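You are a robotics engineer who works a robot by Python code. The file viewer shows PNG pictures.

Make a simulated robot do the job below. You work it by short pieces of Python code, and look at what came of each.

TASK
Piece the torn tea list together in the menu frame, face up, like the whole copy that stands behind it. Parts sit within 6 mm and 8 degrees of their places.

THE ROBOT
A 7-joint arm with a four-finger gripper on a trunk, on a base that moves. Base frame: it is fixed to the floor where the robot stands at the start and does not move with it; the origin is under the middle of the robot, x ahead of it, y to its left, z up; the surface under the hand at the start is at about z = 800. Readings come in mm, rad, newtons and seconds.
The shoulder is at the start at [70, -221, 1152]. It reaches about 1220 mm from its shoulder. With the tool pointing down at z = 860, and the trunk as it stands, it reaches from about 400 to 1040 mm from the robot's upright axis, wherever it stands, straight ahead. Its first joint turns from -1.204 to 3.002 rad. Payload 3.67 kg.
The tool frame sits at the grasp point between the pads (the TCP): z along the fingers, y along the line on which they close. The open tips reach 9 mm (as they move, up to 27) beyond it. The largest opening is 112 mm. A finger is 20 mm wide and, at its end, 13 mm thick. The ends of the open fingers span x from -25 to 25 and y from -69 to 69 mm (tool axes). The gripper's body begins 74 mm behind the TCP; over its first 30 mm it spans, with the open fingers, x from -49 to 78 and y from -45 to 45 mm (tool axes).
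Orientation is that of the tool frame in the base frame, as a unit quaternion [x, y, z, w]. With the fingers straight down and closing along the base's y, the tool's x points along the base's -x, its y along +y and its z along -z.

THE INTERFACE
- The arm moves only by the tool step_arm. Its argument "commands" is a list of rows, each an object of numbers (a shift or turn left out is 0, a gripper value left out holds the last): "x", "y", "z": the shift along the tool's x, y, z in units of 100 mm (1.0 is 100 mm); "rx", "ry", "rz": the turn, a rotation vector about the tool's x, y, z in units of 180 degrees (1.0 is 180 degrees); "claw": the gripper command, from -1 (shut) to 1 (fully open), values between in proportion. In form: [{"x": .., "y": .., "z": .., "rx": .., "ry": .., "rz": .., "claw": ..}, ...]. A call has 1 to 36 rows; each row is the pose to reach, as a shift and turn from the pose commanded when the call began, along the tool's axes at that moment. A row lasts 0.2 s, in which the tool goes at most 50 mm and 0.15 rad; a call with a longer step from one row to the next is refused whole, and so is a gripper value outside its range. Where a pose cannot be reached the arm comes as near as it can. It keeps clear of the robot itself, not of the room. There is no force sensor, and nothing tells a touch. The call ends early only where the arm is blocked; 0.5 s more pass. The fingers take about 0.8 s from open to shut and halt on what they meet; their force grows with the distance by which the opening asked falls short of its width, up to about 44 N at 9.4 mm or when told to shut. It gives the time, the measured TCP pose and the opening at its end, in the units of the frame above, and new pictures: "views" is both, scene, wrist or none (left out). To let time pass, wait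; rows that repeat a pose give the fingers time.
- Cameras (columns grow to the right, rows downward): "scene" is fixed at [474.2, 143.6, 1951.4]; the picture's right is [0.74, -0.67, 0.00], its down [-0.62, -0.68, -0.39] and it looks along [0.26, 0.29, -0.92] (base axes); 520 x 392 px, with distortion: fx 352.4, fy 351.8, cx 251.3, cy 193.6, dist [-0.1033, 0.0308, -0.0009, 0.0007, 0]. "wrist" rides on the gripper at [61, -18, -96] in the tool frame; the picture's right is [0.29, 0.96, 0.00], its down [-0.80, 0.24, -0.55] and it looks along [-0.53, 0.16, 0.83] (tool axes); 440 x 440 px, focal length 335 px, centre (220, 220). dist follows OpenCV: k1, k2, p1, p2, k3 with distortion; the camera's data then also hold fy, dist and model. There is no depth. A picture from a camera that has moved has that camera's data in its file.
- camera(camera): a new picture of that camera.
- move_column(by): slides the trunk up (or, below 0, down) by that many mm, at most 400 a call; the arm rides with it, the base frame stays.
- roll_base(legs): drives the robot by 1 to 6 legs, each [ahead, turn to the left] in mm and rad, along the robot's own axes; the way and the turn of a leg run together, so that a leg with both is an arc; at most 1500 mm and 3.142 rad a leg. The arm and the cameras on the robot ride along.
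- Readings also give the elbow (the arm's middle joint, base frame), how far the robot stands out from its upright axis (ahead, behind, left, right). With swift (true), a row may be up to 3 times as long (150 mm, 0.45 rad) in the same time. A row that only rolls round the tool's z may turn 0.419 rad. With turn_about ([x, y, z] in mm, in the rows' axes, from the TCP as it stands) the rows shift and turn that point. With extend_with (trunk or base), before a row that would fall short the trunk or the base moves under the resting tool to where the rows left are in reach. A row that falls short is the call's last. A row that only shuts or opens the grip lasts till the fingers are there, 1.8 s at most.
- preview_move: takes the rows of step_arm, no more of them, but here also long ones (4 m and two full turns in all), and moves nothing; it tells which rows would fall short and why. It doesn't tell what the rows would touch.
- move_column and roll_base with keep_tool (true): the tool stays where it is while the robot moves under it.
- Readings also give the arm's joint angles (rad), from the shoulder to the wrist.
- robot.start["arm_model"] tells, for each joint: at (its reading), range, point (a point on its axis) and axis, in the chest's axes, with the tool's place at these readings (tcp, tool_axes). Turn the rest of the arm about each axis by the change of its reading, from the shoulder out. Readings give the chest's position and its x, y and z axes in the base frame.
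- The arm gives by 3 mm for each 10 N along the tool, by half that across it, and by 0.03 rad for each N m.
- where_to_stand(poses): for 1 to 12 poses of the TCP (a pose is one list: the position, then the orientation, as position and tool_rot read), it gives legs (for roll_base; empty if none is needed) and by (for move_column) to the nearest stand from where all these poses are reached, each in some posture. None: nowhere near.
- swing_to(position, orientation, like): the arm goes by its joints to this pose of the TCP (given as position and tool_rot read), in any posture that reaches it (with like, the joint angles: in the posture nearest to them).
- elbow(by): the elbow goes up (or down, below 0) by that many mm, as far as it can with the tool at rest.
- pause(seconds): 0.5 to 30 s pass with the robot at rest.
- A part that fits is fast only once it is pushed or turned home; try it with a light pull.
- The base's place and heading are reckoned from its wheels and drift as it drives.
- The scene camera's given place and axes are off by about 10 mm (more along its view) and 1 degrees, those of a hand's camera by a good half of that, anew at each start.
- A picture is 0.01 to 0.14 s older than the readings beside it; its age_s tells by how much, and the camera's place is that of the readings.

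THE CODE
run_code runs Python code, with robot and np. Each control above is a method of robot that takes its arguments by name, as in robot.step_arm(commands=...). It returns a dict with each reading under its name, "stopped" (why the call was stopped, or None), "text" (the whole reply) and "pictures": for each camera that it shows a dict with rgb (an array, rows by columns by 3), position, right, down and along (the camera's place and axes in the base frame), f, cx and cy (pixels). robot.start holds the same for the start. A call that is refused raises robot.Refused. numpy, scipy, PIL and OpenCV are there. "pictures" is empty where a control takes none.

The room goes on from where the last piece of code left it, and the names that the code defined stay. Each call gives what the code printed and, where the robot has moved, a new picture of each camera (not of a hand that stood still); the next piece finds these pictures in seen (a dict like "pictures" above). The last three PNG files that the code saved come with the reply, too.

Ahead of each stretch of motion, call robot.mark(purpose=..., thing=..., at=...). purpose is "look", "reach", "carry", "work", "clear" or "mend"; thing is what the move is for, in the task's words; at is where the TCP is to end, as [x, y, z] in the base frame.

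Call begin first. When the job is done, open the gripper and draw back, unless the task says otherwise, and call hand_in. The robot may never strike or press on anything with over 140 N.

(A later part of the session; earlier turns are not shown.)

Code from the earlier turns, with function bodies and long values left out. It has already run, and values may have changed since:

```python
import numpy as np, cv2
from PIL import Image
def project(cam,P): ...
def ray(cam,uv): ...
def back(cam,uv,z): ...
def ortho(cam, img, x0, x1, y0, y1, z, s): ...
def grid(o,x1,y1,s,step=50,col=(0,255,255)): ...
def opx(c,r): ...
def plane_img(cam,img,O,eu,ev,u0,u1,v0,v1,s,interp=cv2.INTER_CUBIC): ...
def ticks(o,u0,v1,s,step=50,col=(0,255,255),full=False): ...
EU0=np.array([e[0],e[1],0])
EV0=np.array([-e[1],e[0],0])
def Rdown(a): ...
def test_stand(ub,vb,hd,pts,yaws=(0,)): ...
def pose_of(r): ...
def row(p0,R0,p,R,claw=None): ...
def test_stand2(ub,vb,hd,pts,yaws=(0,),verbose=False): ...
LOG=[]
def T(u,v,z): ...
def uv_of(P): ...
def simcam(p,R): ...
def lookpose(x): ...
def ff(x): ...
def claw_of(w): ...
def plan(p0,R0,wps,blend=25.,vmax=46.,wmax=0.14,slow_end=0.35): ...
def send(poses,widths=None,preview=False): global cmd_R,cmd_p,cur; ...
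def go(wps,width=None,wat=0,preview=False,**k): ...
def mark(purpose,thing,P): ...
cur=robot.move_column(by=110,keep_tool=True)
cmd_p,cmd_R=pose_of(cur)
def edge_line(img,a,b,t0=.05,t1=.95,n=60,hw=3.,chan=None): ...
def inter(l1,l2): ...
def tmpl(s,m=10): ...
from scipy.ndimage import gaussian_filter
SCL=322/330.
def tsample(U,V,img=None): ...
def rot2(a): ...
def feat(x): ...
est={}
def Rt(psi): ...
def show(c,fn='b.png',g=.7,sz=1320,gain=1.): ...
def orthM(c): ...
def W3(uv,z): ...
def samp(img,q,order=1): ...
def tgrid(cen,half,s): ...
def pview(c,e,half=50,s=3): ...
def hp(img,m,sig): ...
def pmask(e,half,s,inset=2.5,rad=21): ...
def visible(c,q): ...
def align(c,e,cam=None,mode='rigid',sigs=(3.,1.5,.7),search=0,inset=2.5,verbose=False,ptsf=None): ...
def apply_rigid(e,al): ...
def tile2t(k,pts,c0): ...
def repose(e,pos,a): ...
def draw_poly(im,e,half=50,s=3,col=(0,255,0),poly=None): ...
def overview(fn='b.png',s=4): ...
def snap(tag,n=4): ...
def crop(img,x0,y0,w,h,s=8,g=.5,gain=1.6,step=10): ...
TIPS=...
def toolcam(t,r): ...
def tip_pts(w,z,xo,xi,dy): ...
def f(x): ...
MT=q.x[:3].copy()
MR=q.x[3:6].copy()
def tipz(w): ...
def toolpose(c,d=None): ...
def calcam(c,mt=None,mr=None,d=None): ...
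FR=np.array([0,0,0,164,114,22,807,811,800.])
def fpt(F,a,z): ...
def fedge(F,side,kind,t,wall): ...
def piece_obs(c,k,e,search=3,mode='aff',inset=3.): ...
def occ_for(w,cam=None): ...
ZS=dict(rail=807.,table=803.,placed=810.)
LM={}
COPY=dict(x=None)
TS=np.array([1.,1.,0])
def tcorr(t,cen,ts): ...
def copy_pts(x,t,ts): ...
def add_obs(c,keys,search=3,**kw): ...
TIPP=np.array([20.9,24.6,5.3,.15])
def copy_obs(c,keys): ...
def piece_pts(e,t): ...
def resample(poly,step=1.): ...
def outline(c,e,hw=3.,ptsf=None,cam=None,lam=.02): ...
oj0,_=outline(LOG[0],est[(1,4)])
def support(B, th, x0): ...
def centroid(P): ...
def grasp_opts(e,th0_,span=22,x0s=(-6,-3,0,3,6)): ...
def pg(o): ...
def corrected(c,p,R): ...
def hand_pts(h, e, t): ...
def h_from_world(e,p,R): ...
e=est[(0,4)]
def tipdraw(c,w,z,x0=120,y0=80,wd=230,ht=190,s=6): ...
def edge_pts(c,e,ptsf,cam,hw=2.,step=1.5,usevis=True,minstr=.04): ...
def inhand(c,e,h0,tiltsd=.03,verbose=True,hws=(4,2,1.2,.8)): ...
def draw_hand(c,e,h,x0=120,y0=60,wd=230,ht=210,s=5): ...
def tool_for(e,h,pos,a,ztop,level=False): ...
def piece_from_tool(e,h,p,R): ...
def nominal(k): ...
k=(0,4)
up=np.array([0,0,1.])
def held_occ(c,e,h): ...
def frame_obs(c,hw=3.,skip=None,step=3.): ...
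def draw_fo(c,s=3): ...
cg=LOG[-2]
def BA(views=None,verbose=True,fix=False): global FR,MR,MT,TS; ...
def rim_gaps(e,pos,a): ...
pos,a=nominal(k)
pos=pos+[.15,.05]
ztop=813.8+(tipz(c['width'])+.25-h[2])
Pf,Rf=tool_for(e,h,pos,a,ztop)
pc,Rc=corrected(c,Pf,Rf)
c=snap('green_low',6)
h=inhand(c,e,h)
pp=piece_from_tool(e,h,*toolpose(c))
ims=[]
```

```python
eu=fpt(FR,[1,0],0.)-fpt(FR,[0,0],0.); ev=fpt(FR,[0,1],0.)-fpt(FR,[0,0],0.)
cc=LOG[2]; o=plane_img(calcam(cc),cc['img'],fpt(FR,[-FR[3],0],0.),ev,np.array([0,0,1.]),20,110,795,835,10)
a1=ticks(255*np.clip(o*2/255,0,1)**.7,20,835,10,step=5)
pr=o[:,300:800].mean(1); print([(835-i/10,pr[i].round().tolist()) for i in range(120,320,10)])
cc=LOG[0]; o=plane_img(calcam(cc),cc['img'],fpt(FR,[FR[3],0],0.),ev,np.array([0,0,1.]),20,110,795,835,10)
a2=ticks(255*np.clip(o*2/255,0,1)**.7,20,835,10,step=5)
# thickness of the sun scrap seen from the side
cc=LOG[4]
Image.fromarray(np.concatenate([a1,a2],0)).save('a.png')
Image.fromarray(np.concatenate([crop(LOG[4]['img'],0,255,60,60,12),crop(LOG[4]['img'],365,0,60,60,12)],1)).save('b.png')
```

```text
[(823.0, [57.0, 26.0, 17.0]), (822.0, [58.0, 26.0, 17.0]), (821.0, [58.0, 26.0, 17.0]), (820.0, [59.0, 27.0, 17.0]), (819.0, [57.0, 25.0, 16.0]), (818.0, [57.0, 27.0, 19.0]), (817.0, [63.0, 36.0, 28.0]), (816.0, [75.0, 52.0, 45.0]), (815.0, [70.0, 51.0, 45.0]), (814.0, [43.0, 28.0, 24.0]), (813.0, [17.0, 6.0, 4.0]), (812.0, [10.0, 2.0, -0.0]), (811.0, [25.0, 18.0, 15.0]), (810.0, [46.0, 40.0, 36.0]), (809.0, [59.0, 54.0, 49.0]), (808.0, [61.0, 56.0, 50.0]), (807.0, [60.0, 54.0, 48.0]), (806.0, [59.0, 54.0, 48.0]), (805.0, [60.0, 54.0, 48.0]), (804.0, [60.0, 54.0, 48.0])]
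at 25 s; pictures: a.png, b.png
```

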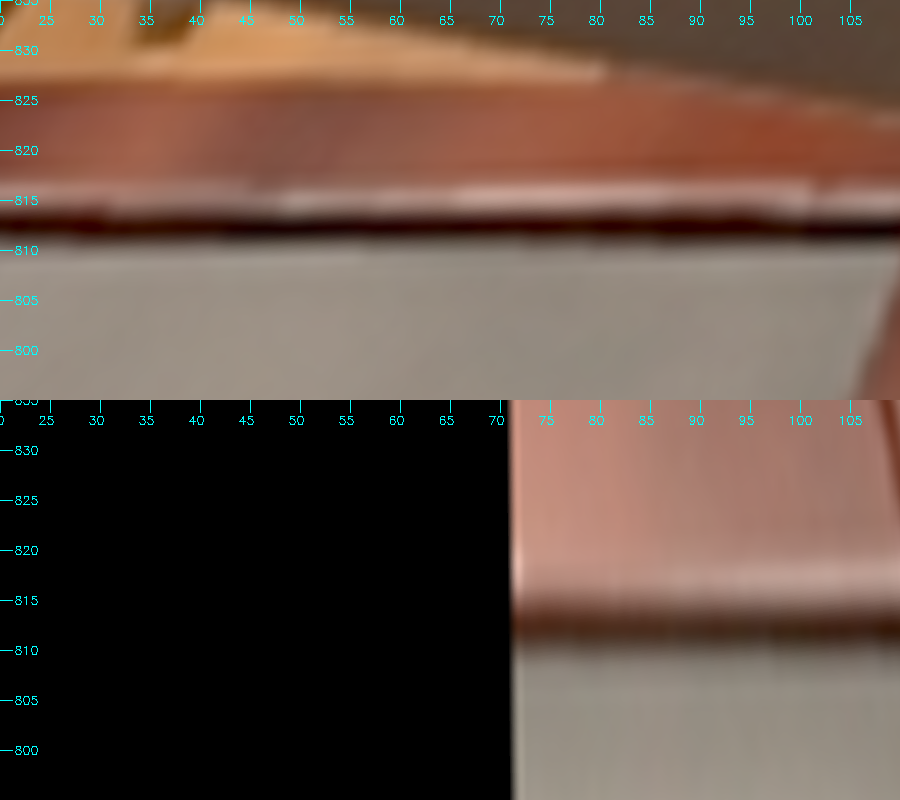

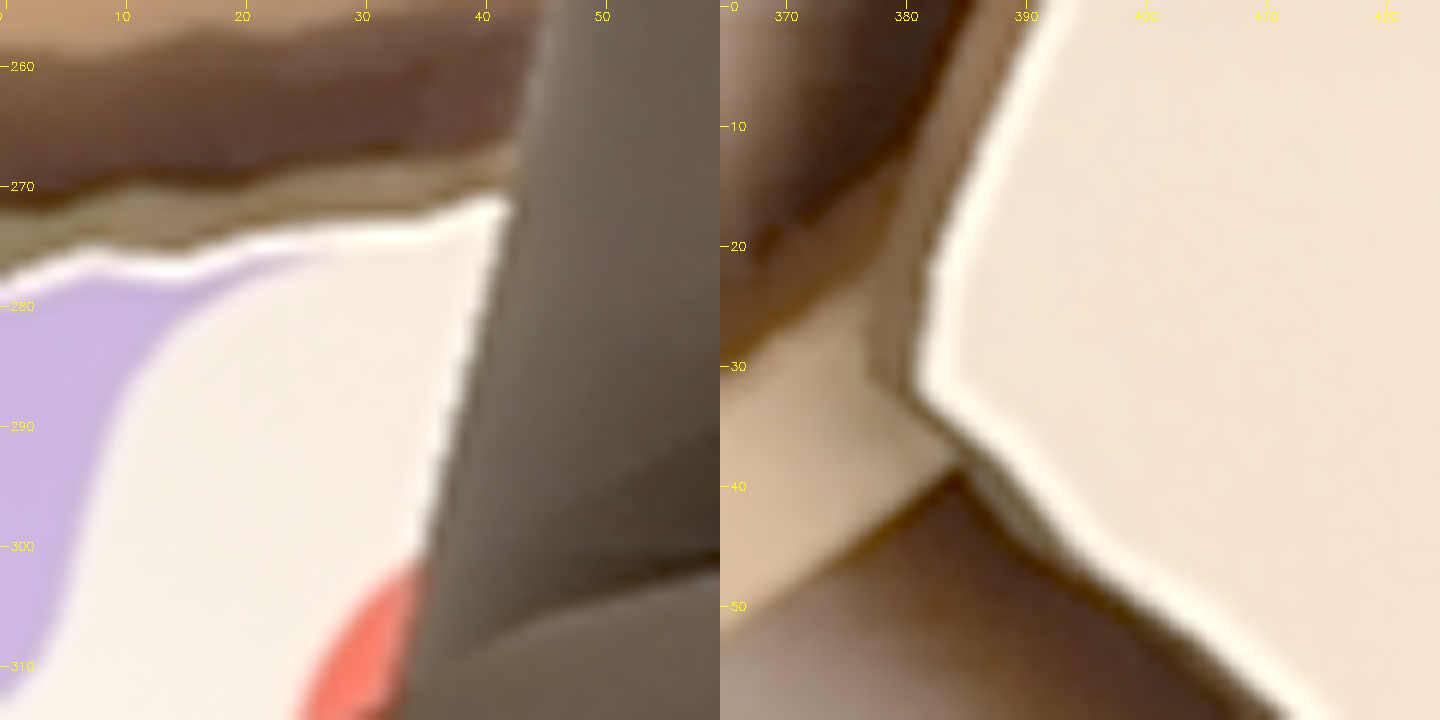

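```python
cam=calcam(LOG[4])
for a_,b_ in (((381,32),(376.3,30)),((20,273.7),(21.5,269))):
    Pq=back(cam,np.array(a_,float),ZS['rail']); print('px per mm down',project(cam,Pq-[0,0,1])-project(cam,Pq),np.array(b_)-a_)
import types
src_prior=dict(rim=4.2,out=14.2)
_BA=BA
code=BA.__code__
def BA(views=None,verbose=True,fix=False):
    global MT,MR,FR,TS
    views=[c for c in (LOG if views is None else views) if c.get('po') or c.get('fo') or c.get('co') or c.get('eo')]
    lms=sorted({o['lm'] for c in views for o in c.get('po',[])+c.get('eo',[])}); li={l:i for i,l in enumerate(lms)}
    G0=np.r_[MT,MR,FR,ZS['rail'],ZS['table'],ZS['placed'],TS,COPY['x'],TIPP]; ng=len(G0); nl=3*len(lms)
    x0=np.r_[G0,np.concatenate([LM[l] for l in lms]+[np.zeros(0)]),np.concatenate([c.get('d',np.zeros(6)) for c in views])]
    x=x0.copy(); n=len(x); eps=1e-5
    for it in range(6):
        g=x[:ng]; ls=x[ng:ng+nl].reshape(-1,3); H=1e-6*np.eye(n); b=np.zeros(n)
        r=gres(g); J=np.stack([(gres(g+eps*v)-r)/eps for v in np.eye(ng)],1); H[:ng,:ng]+=J.T@J; b[:ng]+=J.T@r
        for i,c in enumerate(views):
            j0=ng+nl+6*i; d=x[j0:j0+6]; r=vres(g,ls,li,d,c); cols=[];idx=[]
            if not fix:
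                for j in list(range(21))+(list(range(21,27)) if c.get('co') else []):
                    g2=g.copy(); g2[j]+=eps; cols.append(vres(g2,ls,li,d,c)); idx.append(j)
            for l in {o['lm'] for o in c.get('po',[])+c.get('eo',[])}:
                for j in range(3):
                    l2=ls.copy(); l2[li[l],j]+=eps; cols.append(vres(g,l2,li,d,c)); idx.append(ng+3*li[l]+j)
            for j in range(6):
                d2=d.copy(); d2[j]+=eps; cols.append(vres(g,ls,li,d2,c)); idx.append(j0+j)
            J=(np.stack(cols,1)-r[:,None])/eps; w=1/(1+(r/2)**2); w[:6]=1
            H[np.ix_(idx,idx)]+=J.T@(J*w[:,None]); b[idx]+=J.T@(r*w); c['rms']=np.sqrt(np.mean(r[6:]**2))
        if fix: H[:ng,:ng]+=1e12*np.eye(ng)
        dx=-np.linalg.solve(H,b); x=x+dx
        if np.abs(dx).max()<.02: break
    MT,MR,FR,TS=x[:3],x[3:6],x[6:15],x[18:21]; ZS.update(rail=x[15],table=x[16],placed=x[17]); COPY['x']=x[21:27]; TIPP[:]=x[27:31]
    for l,i in li.items(): LM[l]=x[ng+3*i:ng+3*i+3]
    for k,e in est.items():
        if e['cls'] in ZS: e['z']=ZS[e['cls']]
        if e['lm'] in li: e['pos']=LM[e['lm']][:2].copy(); e['a']=LM[e['lm']][2]
    for i,c in enumerate(views): c['d']=x[ng+nl+6*i:ng+nl+6*i+6]
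    if verbose:
        print('mount',MT.round(2),MR.round(4),'frame',FR.round(3)); print({k:round(float(v),2) for k,v in ZS.items()},'TS',TS.round(4),'tip',TIPP.round(2))
        for c in views[-verbose if verbose>1 else 0:]: print(' ',c['tag'],c['d'][:3].round(1),c['d'][3:].round(4),round(c['rms'],2))
def vres(g,ls,li,d,c):
    cam=calcam(c,g[:3],g[3:6],d); F=g[6:15]; zs=dict(rail=g[15],table=g[16],placed=g[17]); ts=g[18:21]
    r=[d[:3]/c.get('sp',.7),d[3:]/.002]
    for o in c.get('po',[]):
        l=ls[li[o['lm']]]; cen=est[o['k']]['cen']
        P=W3(tcorr(o['t'],cen,ts)@rot2(l[2]).T+l[:2],zs[o['cls']]); r.append((project(cam,P)-o['q']).ravel()/(np.hypot(.2,.15/o['res'])*o.get('w',1)))
    for o in c.get('eo',[]):
        l=ls[li[o['lm']]]; cen=est[o['k']]['cen']
        P=W3(tcorr(o['t'],cen,ts)@rot2(l[2]).T+l[:2],zs[o['cls']]); r.append(np.sum((project(cam,P)-o['q'])*o['n'],1)/o['sd'])
    for o in c.get('fo',[]):
        r.append(np.sum((project(cam,fedge(F,o['side'],o['kind'],o['t'],o['wall']))-o['q'])*o['n'],1)/(.3*np.sqrt(max(len(o['t']),8)/2.)*(1 if o['wall'] else 1.5)))
    for o in c.get('co',[]): r.append((project(cam,copy_pts(g[21:27],o['t'],ts))-o['q']).ravel()/.25)
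    return np.concatenate(r)
THK=3.
def gres(x):
    cam=toolcam(x[:3],x[3:6]); tp=x[27:31]
    return np.r_[(project(cam,tip_pts(77.8,*tp))-TIPS[77.8]).ravel()/.6,(project(cam,tip_pts(112.1,9,*tp[1:]))-TIPS[112.1]).ravel()/.6,
        (x[13]-x[12]-4.2)/.4,(x[13]-x[14]-14.)/.4,(x[16]-x[14]-THK)/.4,(x[17]-x[12]-THK)/.4,(x[6:11]-[0,3,0,162,113.3])/[10,10,.05,4,4],(x[18:21]-[1,1,0])/[.02,.02,.003],(x[18]-x[19])/.004,(x[9]-x[10]-48)/.7]
BA(verbose=2); h=inhand(c,e,h)
pp=piece_from_tool(e,h,*toolpose(c)); print(pp,rim_gaps(e,*pp[:2])); ch=LOG[5]; pp=piece_from_tool(e,h,*toolpose(ch)); print(pp,rim_gaps(e,*pp[:2]))
pos,a=nominal(k); g_=rim_gaps(e,pos,a); pos=pos+g_[:2]-.9
Pf,Rf=tool_for(e,h,pos,a,820.); Pf[2]=toolpose(c)[0][2]+.5
pc,Rc=corrected(ch,Pf,Rf); print(uv_of(Pf),uv_of(pc)-uv_of(cmd_p))
send([(pc,Rc)])
c=snap('green_low2',6); c['occ']=occ_for(c['width']); h=inhand(c,e,h); c['occ']=cv2.dilate(held_occ(c,e,h),np.ones((3,3),np.uint8))
for it in range(2):
    c['fo']=frame_obs(c,hw=4,step=2.); BA(verbose=2*it)
pp=piece_from_tool(e,h,*toolpose(c)); print(pp,rim_gaps(e,*pp[:2]))
Image.fromarray(draw_fo(c)[:600,300:1100]).resize((1600,1200)).save('a.png')
```

```text
px per mm down [-1.26182465 -0.27521453] [-4.7 -2. ]
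px per mm down [ 0.99679661 -1.40271208] [ 1.5 -4.7]
mount [ 60.02 -23.37 -98.49] [-0.0034  0.0102 -0.006 ] frame [ -0.526   4.315  -0.002 161.205 113.216  21.983 809.224 813.587 800.231]
{'rail': 810.09, 'table': 803.15, 'placed': 812.22} TS [0.993  0.991  0.0008] tip [21.07 24.69  5.36  0.32]
  green_hover [-0.8 -0.6 -0. ] [-0.0007  0.0004 -0.0033] 0.55
  green_low [-0.5  0.4 -0.1] [-0.0007  0.0006 -0.0008] 0.52
in hand [ 0.38 -0.18 22.72] yaw 1.84 tilt [0.03 0.29] n 86 res 0.06 y span -28.6 29.28 tip 24.91
(array([127.42624908,  87.97382604]), np.float64(-0.0004717853409152747), np.float64(820.0852297319163)) [  2.11900127   1.34791507 253.60358042 166.37700868]
(array([126.38858417,  86.39775392]), np.float64(-0.004487098489447242), np.float64(823.6748381592193)) [  3.0429096    2.99136662 252.57621269 164.91191132]
[128.2148092   88.28473455 843.30434403] [0.27081702 0.01728143 4.82367783]
t 26.2 n 1 uvz [129.4  88.6 842.4] err [-0.2  0.4  0.1] rot err [ 0.0041 -0.0033  0.0019] w 57.4 stopped None
in hand [ 0.41 -0.22 22.59] yaw 1.98 tilt [0.18 0.42] n 135 res 0.02 y span -28.69 29.18 tip 24.95
mount [ 59.99 -23.42 -98.48] [-0.0033  0.0106 -0.0059] frame [ -0.571   4.275  -0.002 161.309 113.316  21.887 809.005 813.433 800.026]
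{'rail': 809.94, 'table': 802.94, 'placed': 812.0} TS [0.9934 0.9913 0.0008] tip [21.07 24.68  5.36  0.32]
  green_low [-0.4  0.5 -0.4] [-0.0004  0.0006 -0.0006] 0.54
  green_low2 [-0.4 -0.3  0.9] [-0.001   0.0005 -0.001 ] 0.29
(array([129.92689038,  88.55335807]), np.float64(-0.004616132899993621), np.float64(820.7016172414756)) [ -0.51295404   0.95934658 256.29883081 167.14842365]
at 26 s; pictures: scene, wrist, a.png
```

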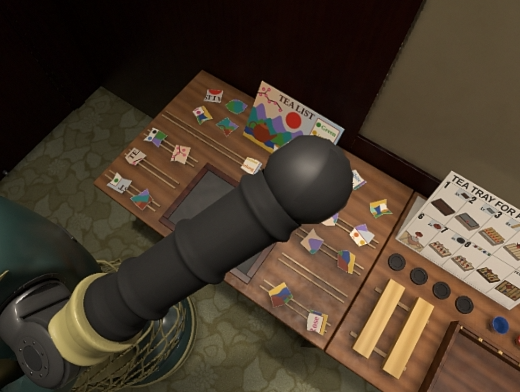

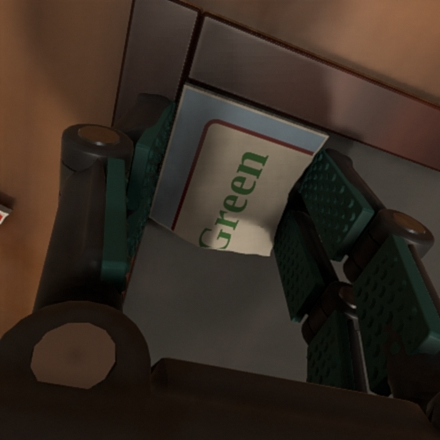

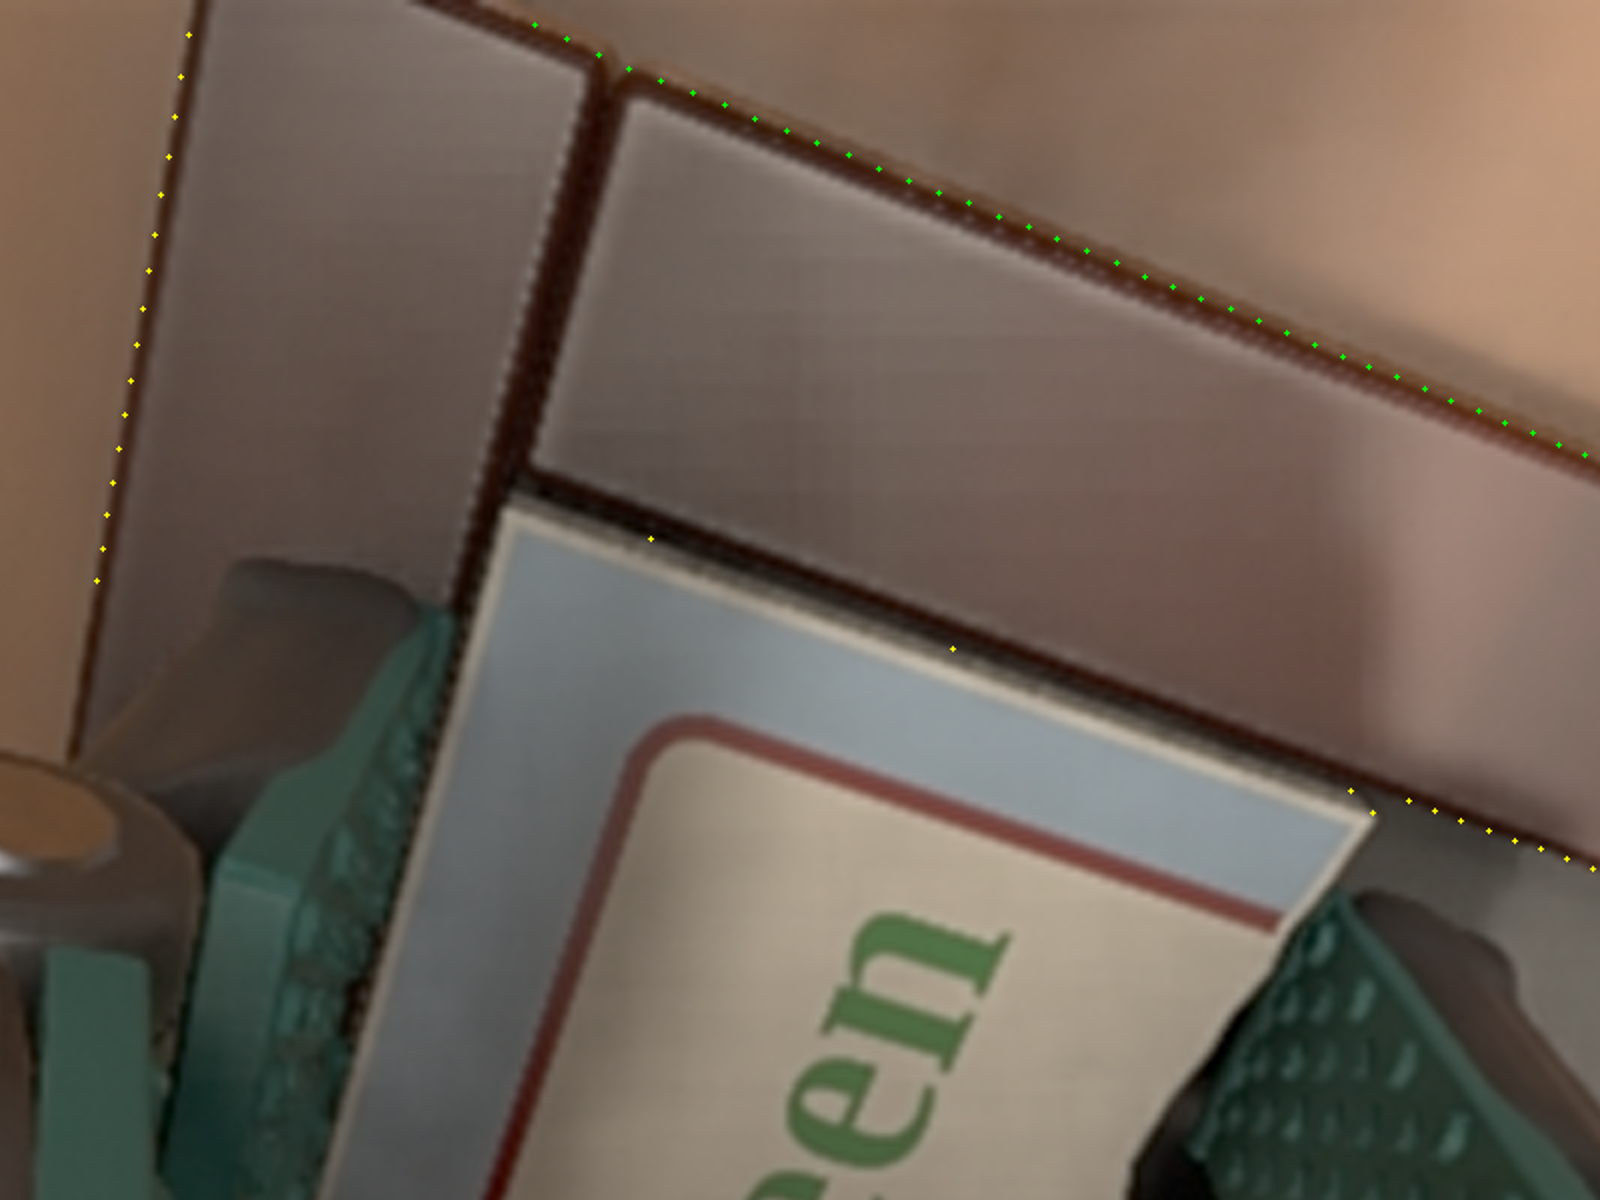

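```python
def frame_view(c,e,h,hw=3.):
    c['occ']=held_occ(c,e,h)
    for it in range(2):
        c['fo']=frame_obs(c,hw=hw if it==0 else 2.5,step=2.); BA([c],verbose=0,fix=True)
pc=cmd_p-1.4*EU0-[0,0,.8]
send([(pc,cmd_R)])
c=snap('green_low3',6); c['occ']=occ_for(c['width']); h=inhand(c,e,h); frame_view(c,e,h,4.)
pp=piece_from_tool(e,h,*toolpose(c)); print(pp,rim_gaps(e,*pp[:2]),c['d'])
Image.fromarray(draw_fo(c)[:600,300:1100]).resize((1600,1200)).save('a.png')
```

```text
t 26.8 n 1 uvz [129.   88.5 841.7] err [-0.1 -0.6  0.2] rot err [ 0.0041 -0.0033  0.0019] w 57.4 stopped None
in hand [ 0.43 -0.26 22.56] yaw 1.91 tilt [0.02 0.51] n 139 res 0.01 y span -28.71 29.18 tip 24.95
(array([128.5328627 ,  89.26678452]), np.float64(-0.003736447456500565), np.float64(820.3159925339005)) [  0.90639581   0.24422318 254.90202003 167.83440481] [ 0.17256208  0.8199138   1.17707373 -0.0008094  -0.00001652 -0.00135869]
at 27 s; pictures: scene, wrist, a.png
```

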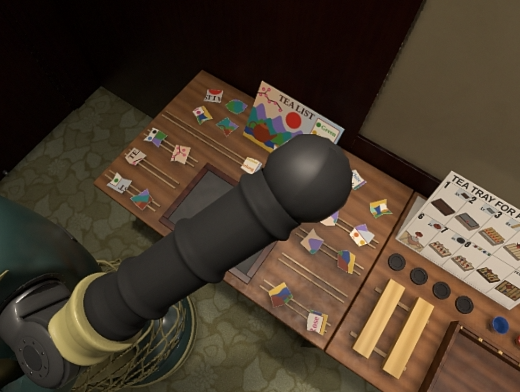

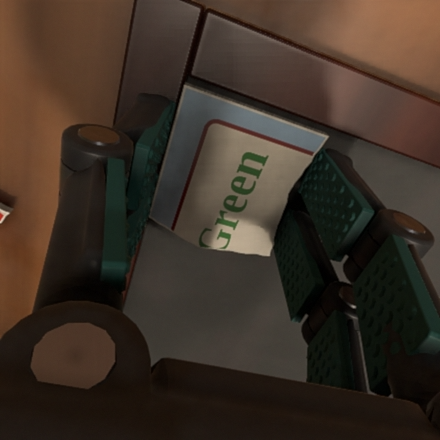

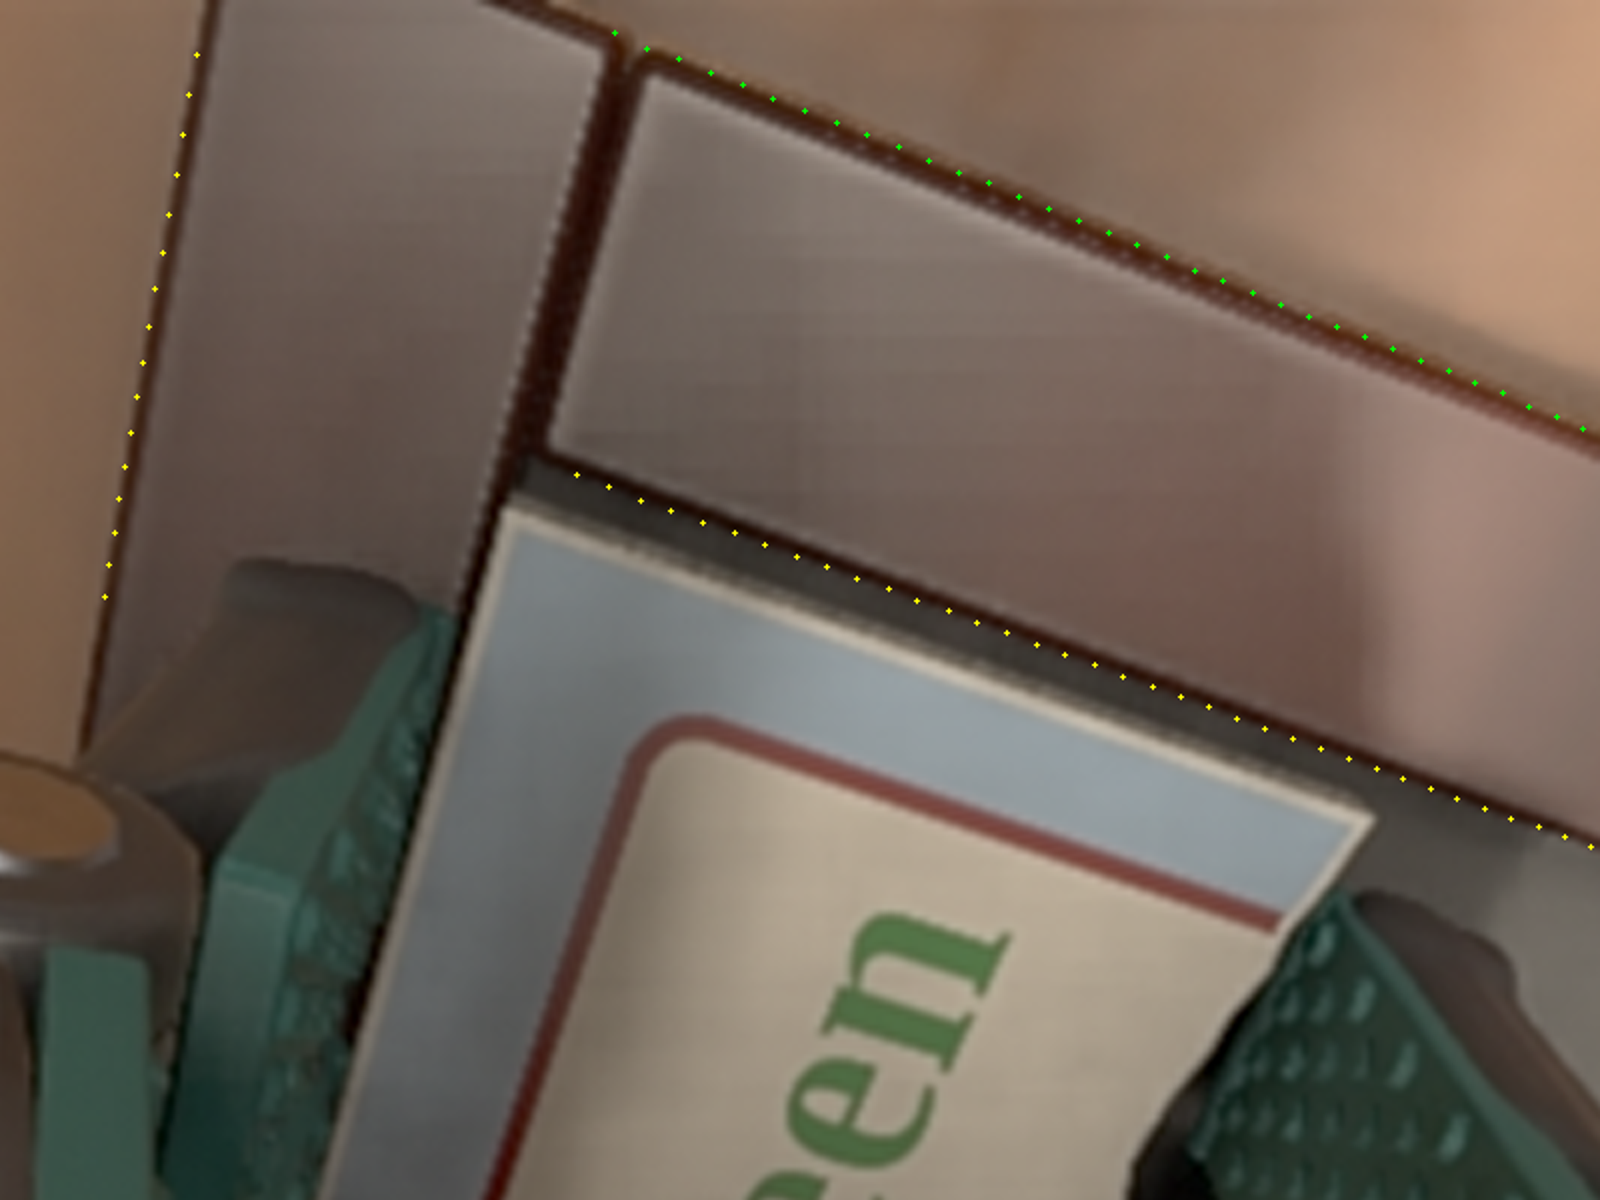

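```python
pc=cmd_p-.6*EV0
send([(pc,cmd_R),(pc,cmd_R),(pc,cmd_R)],[None,None,68])
c=snap('green_rel',6); c['occ']=occ_for(c['width'])
h2=h.copy(); h2[2]+=7.5; h2=inhand(c,e,h2,hws=(5,3,1.5,.8)); frame_view(c,e,h2,4.)
pp=piece_from_tool(e,h2,*toolpose(c)); print(pp,rim_gaps(e,*pp[:2]),c['d'])
Image.fromarray(draw_fo(c)[:900,200:1200]).resize((1500,1350)).save('a.png')
```

```text
t 27.7 n 3 uvz [128.   87.5 841.3] err [-0.7  0.3 -0.2] rot err [ 0.0041 -0.0033  0.0019] w 67.5 stopped None
in hand [-0.31 -0.14 27.14] yaw 2.23 tilt [-0.33  0.32] n 145 res 0.02 y span -28.73 29.11 tip 23.32
(array([127.85169668,  87.81296205]), np.float64(-0.00851697407984973), np.float64(814.7413606198741)) [  1.4546055    1.6615354  254.23194856 166.51511121] [ 0.0931619  -0.23783623  0.57711893 -0.00122093  0.00037929 -0.00058471]
at 28 s; pictures: scene, wrist, a.png
```

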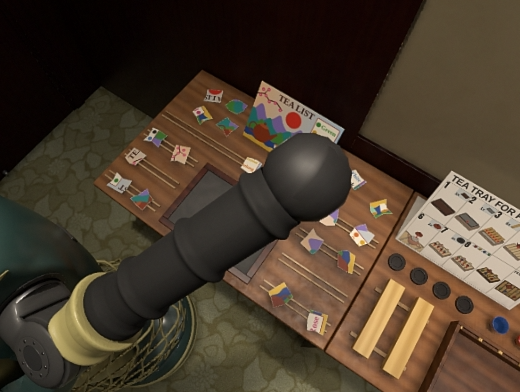

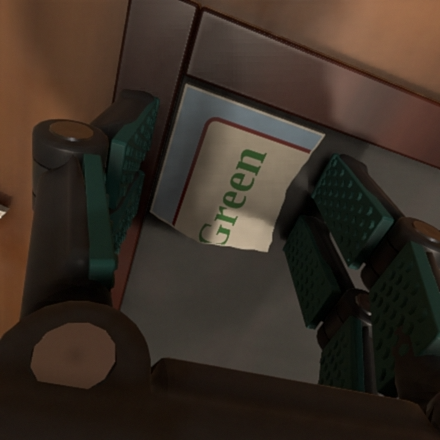

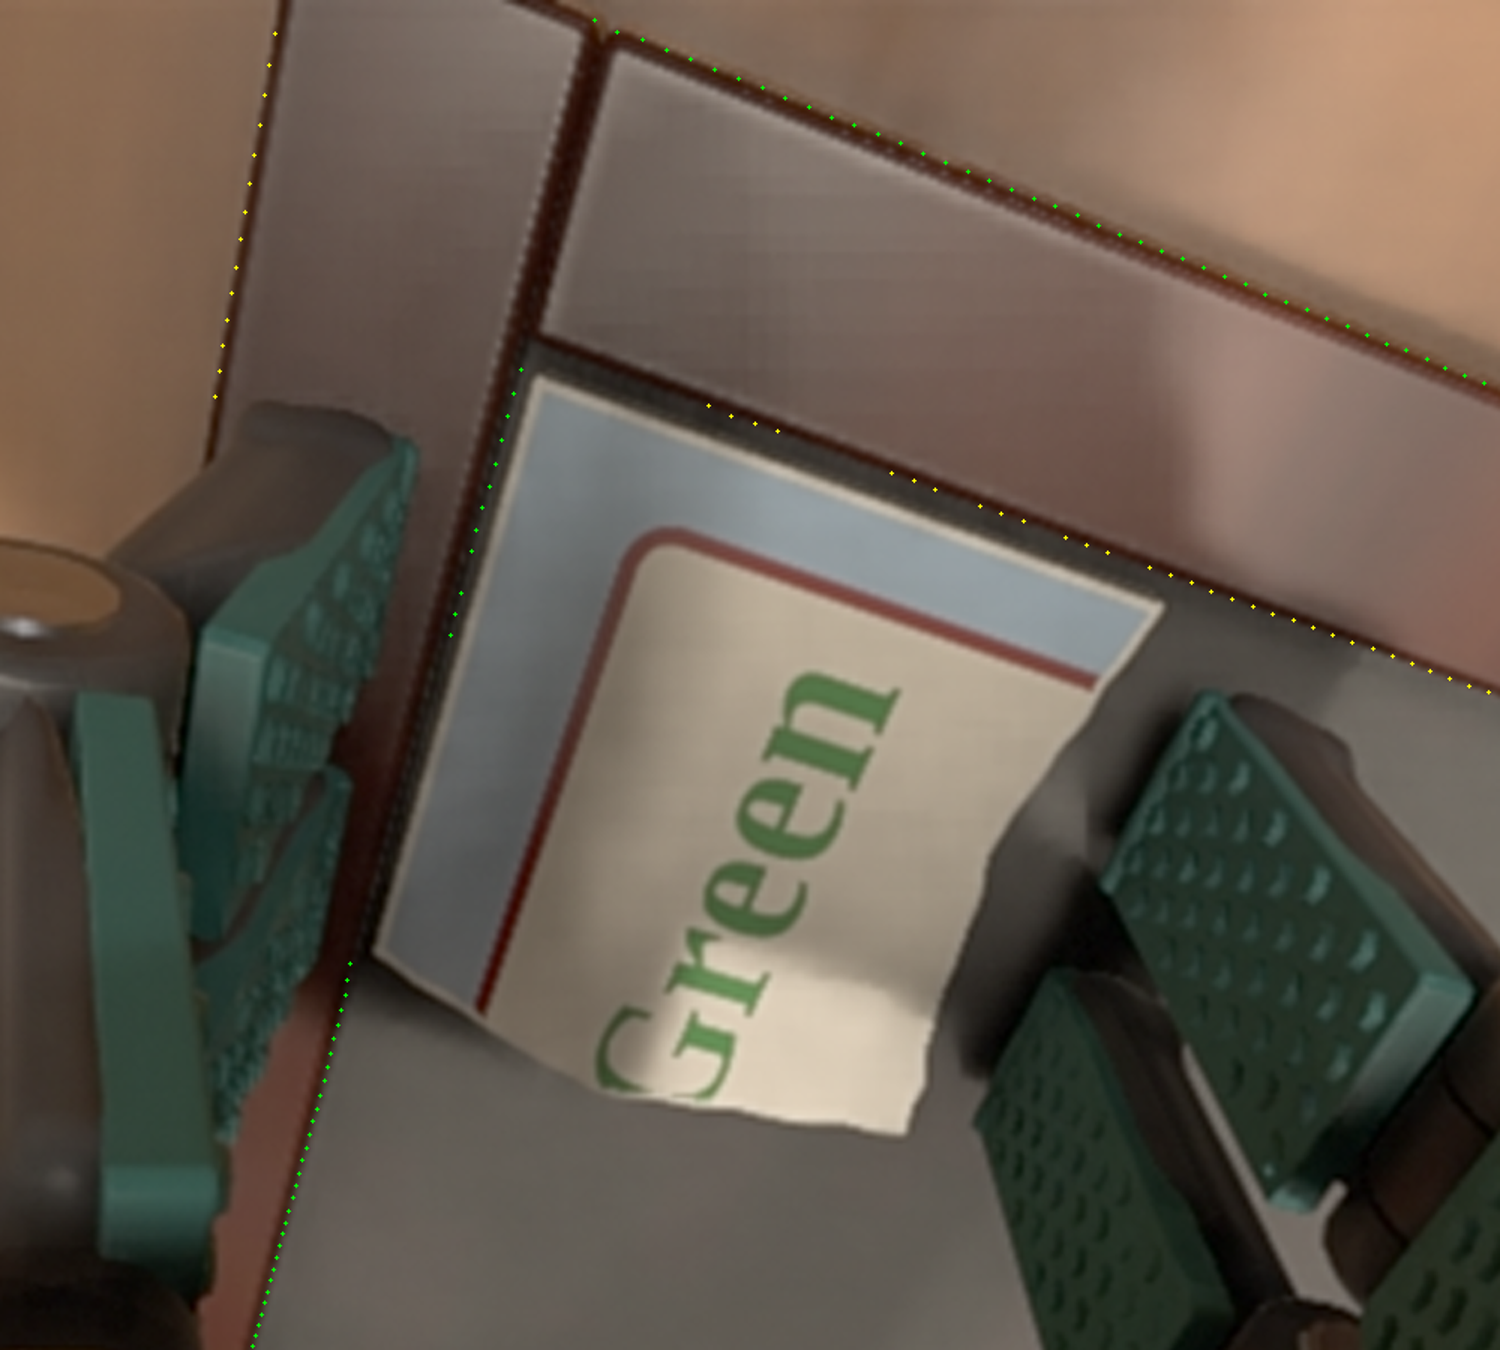

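```python
THK=3.4
def hpf(img,m,s):
    l=np.log(np.clip(img,0,None)+10.); y=l.mean(-1); out=[]
    for ch,sg,wt in((y,2.2,1.),(l[...,0]-y,6,1.3),(l[...,1]-y,6,1.3),(l[...,2]-y,6,1.3)):
        w=gaussian_filter(m.astype(float),sg*s)+1e-6; out.append(wt*(ch-gaussian_filter(ch*m,sg*s)/w))
    return np.stack(out,-1)
def align(c,e,cam=None,mode='rigid',sigs=(2.5,1.2,.6),search=0,inset=2.5,verbose=False,ptsf=None):
    cam=calcam(c) if cam is None else cam; s=1.5; half=46
    ptsf=(lambda t:piece_pts(e,t)) if ptsf is None else ptsf
    G=tgrid(e['cen'],half,s); m0=pmask(e,half,s,inset); D=G-e['cen']
    Tm=tsample(G[...,0],G[...,1])
    m0&=(np.abs(G[...,0])<165*SCL-2)&(np.abs(G[...,1])<115.8*SCL-2)&~((G[...,1]-G[...,0])>(140+114)*SCL-8)
    q0=project(cam,ptsf(G)); res_mm=1/np.sqrt(abs(np.linalg.det(np.stack([q0[69,70]-q0[69,69],q0[70,69]-q0[69,69]]))))/s
    im=cv2.GaussianBlur(c['img'],(0,0),max(.01,0.7*np.sqrt(max(0,(1.15/res_mm)**2-1))))
    def AB(x):
        if mode=='rigid': return rot2(x[2]/30),x[:2]
        if mode=='sim': return rot2(x[2]/30)*(1+x[3]/30),x[:2]
        return rot2(x[2]/30)@np.array([[1+(x[3]+x[4])/30,x[5]/30],[x[5]/30,1+(x[3]-x[4])/30]]),x[:2]
    def warp(x):
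        A,b=AB(x); q=project(cam,ptsf(D@A.T+b+e['cen'])); return samp(im,q),q
    x=np.zeros(dict(rigid=3,sim=4,aff=6)[mode])
    def F(img,m,sg):
        h=hpf(img,m,s); w=gaussian_filter(m.astype(float),sg*s)+1e-6
        return np.stack([gaussian_filter(h[...,k]*m,sg*s)/w for k in range(4)],-1)[m]
    if search:
        best=[]
        for du in np.arange(-search,search+.1,3):
            for dv in np.arange(-search,search+.1,3):
                y=x.copy(); y[:2]=du,dv; I,q=warp(y); m=m0&visible(c,q)
                if m.sum()<300: continue
                a=F(I,m,1.5).ravel(); b=F(Tm,m,1.5).ravel(); best.append((a@b/np.linalg.norm(a)/np.linalg.norm(b),y))
        if not best: return None
        x=max(best,key=lambda t:t[0])[1]
    for sg in sigs:
        I,q=warp(x); m=m0&visible(c,q)
        if m.sum()<400: return None
        ft=F(Tm,m,sg).ravel()
        for it in range(12):
            f0=F(warp(x)[0],m,sg).ravel()
            J=np.stack([(F(warp(x+d)[0],m,sg).ravel()-F(warp(x-d)[0],m,sg).ravel())/.5 for d in np.eye(len(x))*.25],1)
            gq=f0@ft/(ft@ft); r_=f0-gq*ft; w=1/np.sqrt(1+(r_/(2*r_.std()+1e-6))**2)
            Jf=np.c_[J,-ft]*w[:,None]; Hh=Jf.T@Jf
            dx=-np.linalg.solve(Hh+1e-4*np.trace(Hh[:2,:2])*np.diag([1]*len(x)+[0]),Jf.T@(r_*w))[:-1]; dx=np.clip(dx*1.3,-2,2); x=x+dx
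            if np.abs(dx).max()<.015: break
    ncc=f0@ft/np.linalg.norm(f0)/np.linalg.norm(ft); A,b=AB(x)
    return dict(A=A,b=b,x=x,ncc=ncc,n=int(m.sum()),frac=m.sum()/m0.sum(),H=Hh[:-1,:-1],res=res_mm,tc=G[m].mean(0))
for cc in (LOG[4],LOG[5]):
    cc2=dict(cc); cc2['occ']=occ_for(cc['width']); al=align(cc2,e,cam=toolcam(MT,MR),ptsf=lambda t:hand_pts(h,e,t),mode='sim'); print(al['x'].round(2),al['ncc'])
def add_edges(c,k,hw=1.2,occ=None):
    e=est[k]; cc=dict(c)
    if occ is not None: cc['occ']=occ
    t,q,n=edge_pts(cc,e,lambda t:piece_pts(e,t),calcam(c),hw=hw)
    c['eo']=[o for o in c.get('eo',[]) if o['lm']!=e['lm']]
    if len(t)>=12: c['eo'].append(dict(k=k,lm=e['lm'],cls=e['cls'],t=t,q=q,n=n,sd=.25*np.sqrt(max(len(t),16)/8.)))
    return len(t)
def set_placed(k,pos,a):
    e=est[k]; e['lm']=(k,e['lm'][1]+1); e['cls']='placed'; e['pos']=np.array(pos,float); e['a']=a; e['z']=ZS['placed']; LM[e['lm']]=np.r_[pos,a]
ZS['placed']=pp[2]; set_placed(k,pp[0],pp[1]); print(add_edges(c,k,occ=occ_for(c['width']))); BA(verbose=3)
print(e['pos'],e['a'],rim_gaps(e,e['pos'],e['a']))
k=(1,4); e=est[k]; e['poly']=oj0
for th in(0,90):
    for o in grasp_opts(e,th,x0s=(-3,0,3)): pg(o)
```

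```text
[ 0.04  0.02  0.13 -0.04] 0.7736818819954986
[-0.01 -0.05  0.09  0.07] 0.9142064610438501
145
mount [ 59.79 -23.47 -98.39] [-0.0025  0.0113 -0.0058] frame [ -0.213   4.214  -0.001 161.211 113.219  21.681 809.536 813.83  800.279]
{'rail': 810.15, 'table': 803.6, 'placed': 813.41} TS [0.9928 0.9914 0.0008] tip [21.05 24.64  5.35  0.26]
  green_low2 [-0.4 -0.3  0.5] [-0.0007  0.0004 -0.0008] 0.28
  green_low3 [0.2 0.8 0.8] [-0.0006 -0.     -0.0012] 0.18
  green_rel [ 0.2 -0.2 -0.5] [-0.0015  0.0001 -0.0001] 0.28
[127.70852307  87.83595423] -0.007960236887582099 [  1.79183518   1.58680704 253.72835599 166.39479135]
th 0.0 x0 -3 W 61.6 depth 1.78 [130.   32.2] [0. 0. 0. 1.] [ -9.  14. -15.   6.]
th 0.0 x0 0 W 61.6 depth 1.83 [130.   29.2] [0.  0.  0.  1.2] [-12.  11. -18.  11.]
th 1.0 x0 3 W 61.5 depth 2.02 [130.3  26.2] [0.  0.4 0.  0.6] [-25.   6. -21.   8.]
th 83.5 x0 -3 W 60.5 depth 0.27 [127.8  29.9] [2.5 0.  0.3 0. ] [-5.  7. -5.  9.]
th 98.5 x0 -3 W 60.3 depth 0.39 [127.8  28.1] [0.  0.  2.3 0. ] [-5. 11. -6.  6.]
th 82.5 x0 0 W 60.5 depth 0.08 [130.8  29.6] [1.9 0.  0.1 0. ] [-5.  5. -7.  7.]
th 98.0 x0 0 W 60.2 depth 0.20 [130.8  28.6] [0.  0.  1.2 0. ] [-6.  7. -6.  6.]
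th 92.5 x0 3 W 59.5 depth 0.13 [133.7  29.1] [0.4 0.  0.1 0. ] [-6.  6. -6.  6.]
at 28 s; pictures: none, as the robot has not moved
```

```python
def nm(k): return 'the "%s" scrap of the tea list'%est[k]['name']
def pick_psi(e,th,pref):
    a=e['a']+th; return a+np.pi*np.round((pref-a)/np.pi)
def hover_pick(k,G,psi,z=52.,via=None,extra=20):
    e=est[k]; P=piece_pts(e,G['g']); Pg=P+up*22.6; P=P+up*z
    mark('reach',nm(k),Pg)
    d=P-cmd_p; d[2]=0; zc=max(P[2]+6,cmd_p[2]+26)
    A=cmd_p.copy(); A[2]=zc; Bq=P.copy(); Bq[2]=zc
    wps=[(A,cmd_R)]+(via or [])+[(P,Rt(psi))]
    go(wps,width=G['W']+extra,wat=2,blend=20)
    c=snap(e['name']+'_pick',6); c['occ']=occ_for(c['width']); return c
def measure_src(c,k,search=6,n=2):
    e=est[k]
    for it in range(n):
        al=align(c,e,search=search if it==0 else 0,inset=3.5 if it==0 else 2.); apply_rigid(e,al)
        o,vis=outline(c,e,hw=4. if it==0 else 1.5); e['poly']=o
    LM[e['lm']]=np.r_[e['pos'],e['a']]; add_obs(c,[k],search=0,inset=2.)
    a2=align(c,e,mode='sim',sigs=(.6,),inset=2.)
    print(k,e['pos'].round(1),round(np.degrees(e['a']),1),'ncc',round(al['ncc'],3),'vis',vis.mean().round(2),'scale',round(a2['x'][3]/30,4))
    return o
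G=[o for o in grasp_opts(e,0,x0s=(0,))][0]; psi=pick_psi(e,G['th'],0)
c=hover_pick(k,G,psi)
measure_src(c,k); c['fo']=frame_obs(c); BA(verbose=2)
Image.fromarray(draw_poly(pview(c,e,45,8)*1.3,e,45,8)).save('a.png')
def gap_between(k1,k2,p1=None,p2=None):
    from scipy.spatial import cKDTree
    A=resample(est[k1]['poly'],.5); Bp=np.float32(est[k2]['poly']).reshape(-1,1,2)
    d=np.array([-cv2.pointPolygonTest(Bp,(float(x),float(y)),True) for x,y in A]); m=d<2.2
    return A[m],d[m]
A,d=gap_between((1,4),(0,4)); print(np.c_[A[::8,0],d[::8]].round(2).T)
print(e['poly'][:,0].max())
```

```text
t 30.8 n 14 uvz [-47.4 219.  862.7] err [-0.1  0.5  0.6] rot err [ 0.0014  0.0043 -0.0037] w 81.8 stopped None
(1, 4) [-47.9 219.4] 4.8 ncc 0.928 vis 1.0 scale 0.0039
mount [ 60.08 -23.4  -98.39] [-0.0043  0.0102 -0.0061] frame [  0.218   4.506  -0.    160.992 113.005  21.488 810.434 814.838 801.194]
{'rail': 811.36, 'table': 804.51, 'placed': 814.17} TS [0.9904 0.9884 0.0002] tip [21.05 24.68  5.36  0.3 ]
  green_rel [ 0.3 -0.1 -0.2] [-0.0014  0.0001  0.0004] 0.28
  Jasmine Oolong_pick [-0.2  0.  -1.4] [ 0.0002 -0.001  -0.0016] 0.63
[[ 99.48 157.47 153.54 149.58 145.62 141.66 137.73 133.76 129.88 125.91 121.98 117.99 114.07 110.18 106.5  102.52]
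 [  2.15   0.89   0.8    0.84   0.98   0.89   0.93   0.87   1.08   0.73   0.79   0.69   0.65   0.84   0.84   0.72]]
160.6580215733987
at 31 s; pictures: scene, wrist, a.png
```

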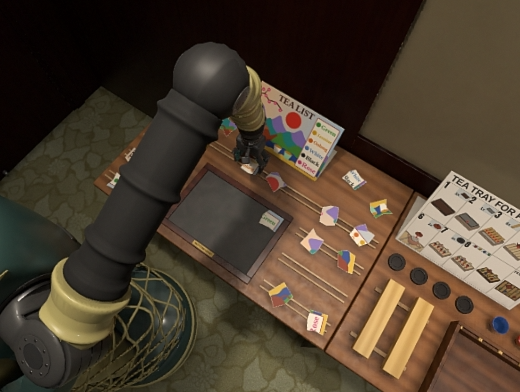

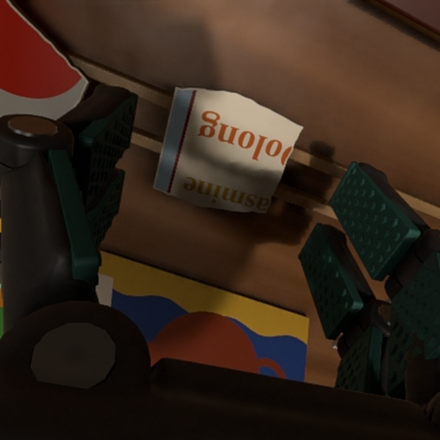

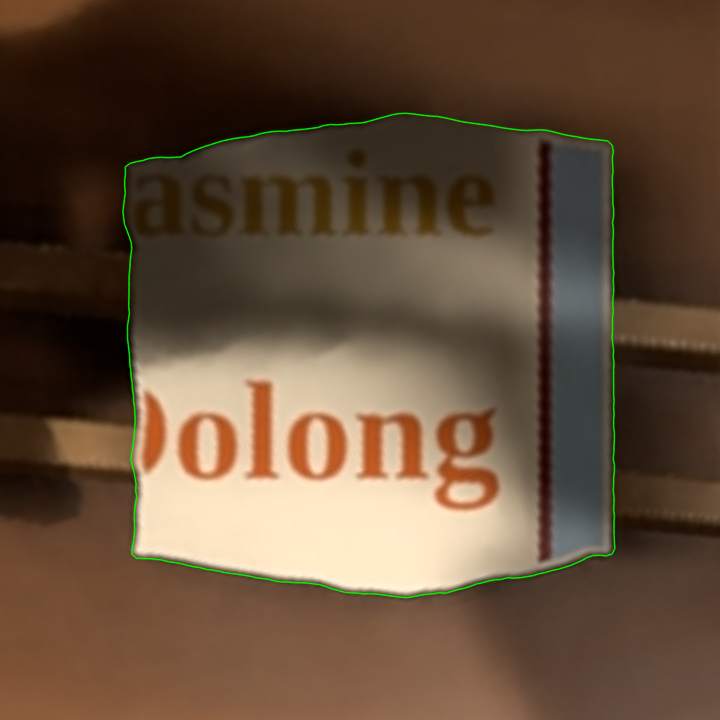

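```python
def view_res(c):
    cam=calcam(c)
    for o in c.get('po',[]):
        l=LM[o['lm']]; P=W3(tcorr(o['t'],est[o['k']]['cen'],TS)@rot2(l[2]).T+l[:2],ZS[o['cls']]); print('  po',o['k'],round(o['ncc'],2),(project(cam,P)-o['q']).ravel().round(2))
    for o in c.get('fo',[]):
        r=np.sum((project(cam,fedge(FR,o['side'],o['kind'],o['t'],o['wall']))-o['q'])*o['n'],1); print('  fo',o['side'],o['kind'],o['wall'],len(r),r.mean().round(2),r.std().round(2))
    for o in c.get('eo',[]):
        l=LM[o['lm']]; P=W3(tcorr(o['t'],est[o['k']]['cen'],TS)@rot2(l[2]).T+l[:2],ZS[o['cls']]); r=np.sum((project(cam,P)-o['q'])*o['n'],1); print('  eo',o['k'],len(r),np.median(r).round(2),r.std().round(2))
for cc in LOG: print(cc['tag'],cc.get('d',np.zeros(6))[:3].round(1),(cc['R'].T@(cc['position']-cc['tcp'])).round(1)); view_res(cc)
Image.fromarray(draw_fo(c)).save('a.png')
```

```text
stand [-0.1 -0.4 -0.1] [ 63.8 -20.3 -97.2]
  po (0, 0) 0.99 [-0.05 -0.06 -0.09  0.07  0.06  0.05  0.09 -0.08]
  po (1, 4) 0.91 [ 0.01  0.02  0.11 -0.02  0.1   0.02  0.01  0.06]
  po (1, 2) 0.95 [-0.3   0.11 -0.23  0.35  0.16 -0.26  0.09 -0.54]
  po (2, 0) 0.94 [ 0.41 -0.07 -0.   -0.66 -0.41  0.1  -0.    0.64]
  fo 0 in True 7 -0.04 0.05
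  fo 0 out False 6 0.01 0.16
  fo 1 in True 63 0.28 0.18
  fo 1 out False 63 -0.57 0.21
  fo 2 in True 24 0.14 0.08
  fo 2 out False 25 -0.3 0.2
copy [-0.2 -0.3 -0.2] [ 60.5 -18.2 -99.6]
green1 [1.1 0.2 0.9] [ 61.6 -16.8 -98.1]
  po (0, 4) 0.9 [-0.27 -0.09  0.04  0.02  0.2   0.07 -0.12 -0.03]
  po (1, 4) 0.91 [-0.43 -0.21 -0.22 -0.01 -0.02  0.01 -0.26 -0.19]
  po (1, 2) 0.98 [-0.27 -0.09 -0.44 -0.06  0.16  0.24  0.34  0.24]
  fo 0 in False 14 0.16 0.16
  fo 0 out True 13 -0.01 0.1
  fo 1 in False 62 0.45 0.28
  fo 1 out True 62 -1.18 1.08
green2 [0.  0.  0.9] [ 61.7 -16.  -98.7]
  po (0, 4) 0.85 [ 0.25  0.07  0.67 -0.04 -0.17  0.02 -0.53  0.12]
  fo 1 in False 18 -0.38 0.22
  fo 1 out True 24 0.22 0.21
green_grip [0. 0. 0.] [ 62.2 -17.6 -97.4]
green_hover [-0.6 -0.5 -0.7] [ 62.4 -16.  -97.9]
  fo 0 in False 55 -0.12 0.28
  fo 0 out True 49 0.07 0.16
  fo 1 in True 11 0.51 1.14
  fo 1 out False 17 -0.41 0.1
green_low [-0.3  0.5 -0.7] [ 61.1 -17.3 -96.7]
  fo 0 in False 53 -0.25 0.11
  fo 0 out True 49 0.08 0.18
  fo 1 in True 13 0.76 1.13
  fo 1 out False 17 -0.52 0.0
green_low2 [-0.3 -0.2  0.6] [ 61.1 -16.3 -98. ]
  fo 0 in False 29 -0.22 0.79
  fo 0 out True 54 0.11 0.17
  fo 1 in True 10 -0.03 0.18
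  fo 1 out False 16 0.02 0.02
green_low3 [0.3 0.9 0.9] [ 60.8 -17.9 -99. ]
  fo 0 in False 53 -0.44 0.18
  fo 0 out True 51 0.15 0.19
  fo 1 in True 9 0.07 0.1
  fo 1 out False 16 -0.07 0.11
green_rel [ 0.3 -0.1 -0.2] [ 61.6 -17.4 -97.7]
  fo 0 in False 40 -0.68 0.15
  fo 0 out True 51 0.27 0.17
  fo 1 in True 45 0.17 0.68
  fo 1 out False 14 -0.29 0.05
  eo (0, 4) 145 0.05 0.17
Jasmine Oolong_pick [-0.2  0.  -1.4] [ 63.6 -20.5 -97.7]
  po (1, 4) 0.93 [ 0.43 -0.28 -0.24 -0.6  -0.14 -0.06  0.39  0.17]
  fo 1 out True 10 0.15 0.09
at 31 s; pictures: a.png
```

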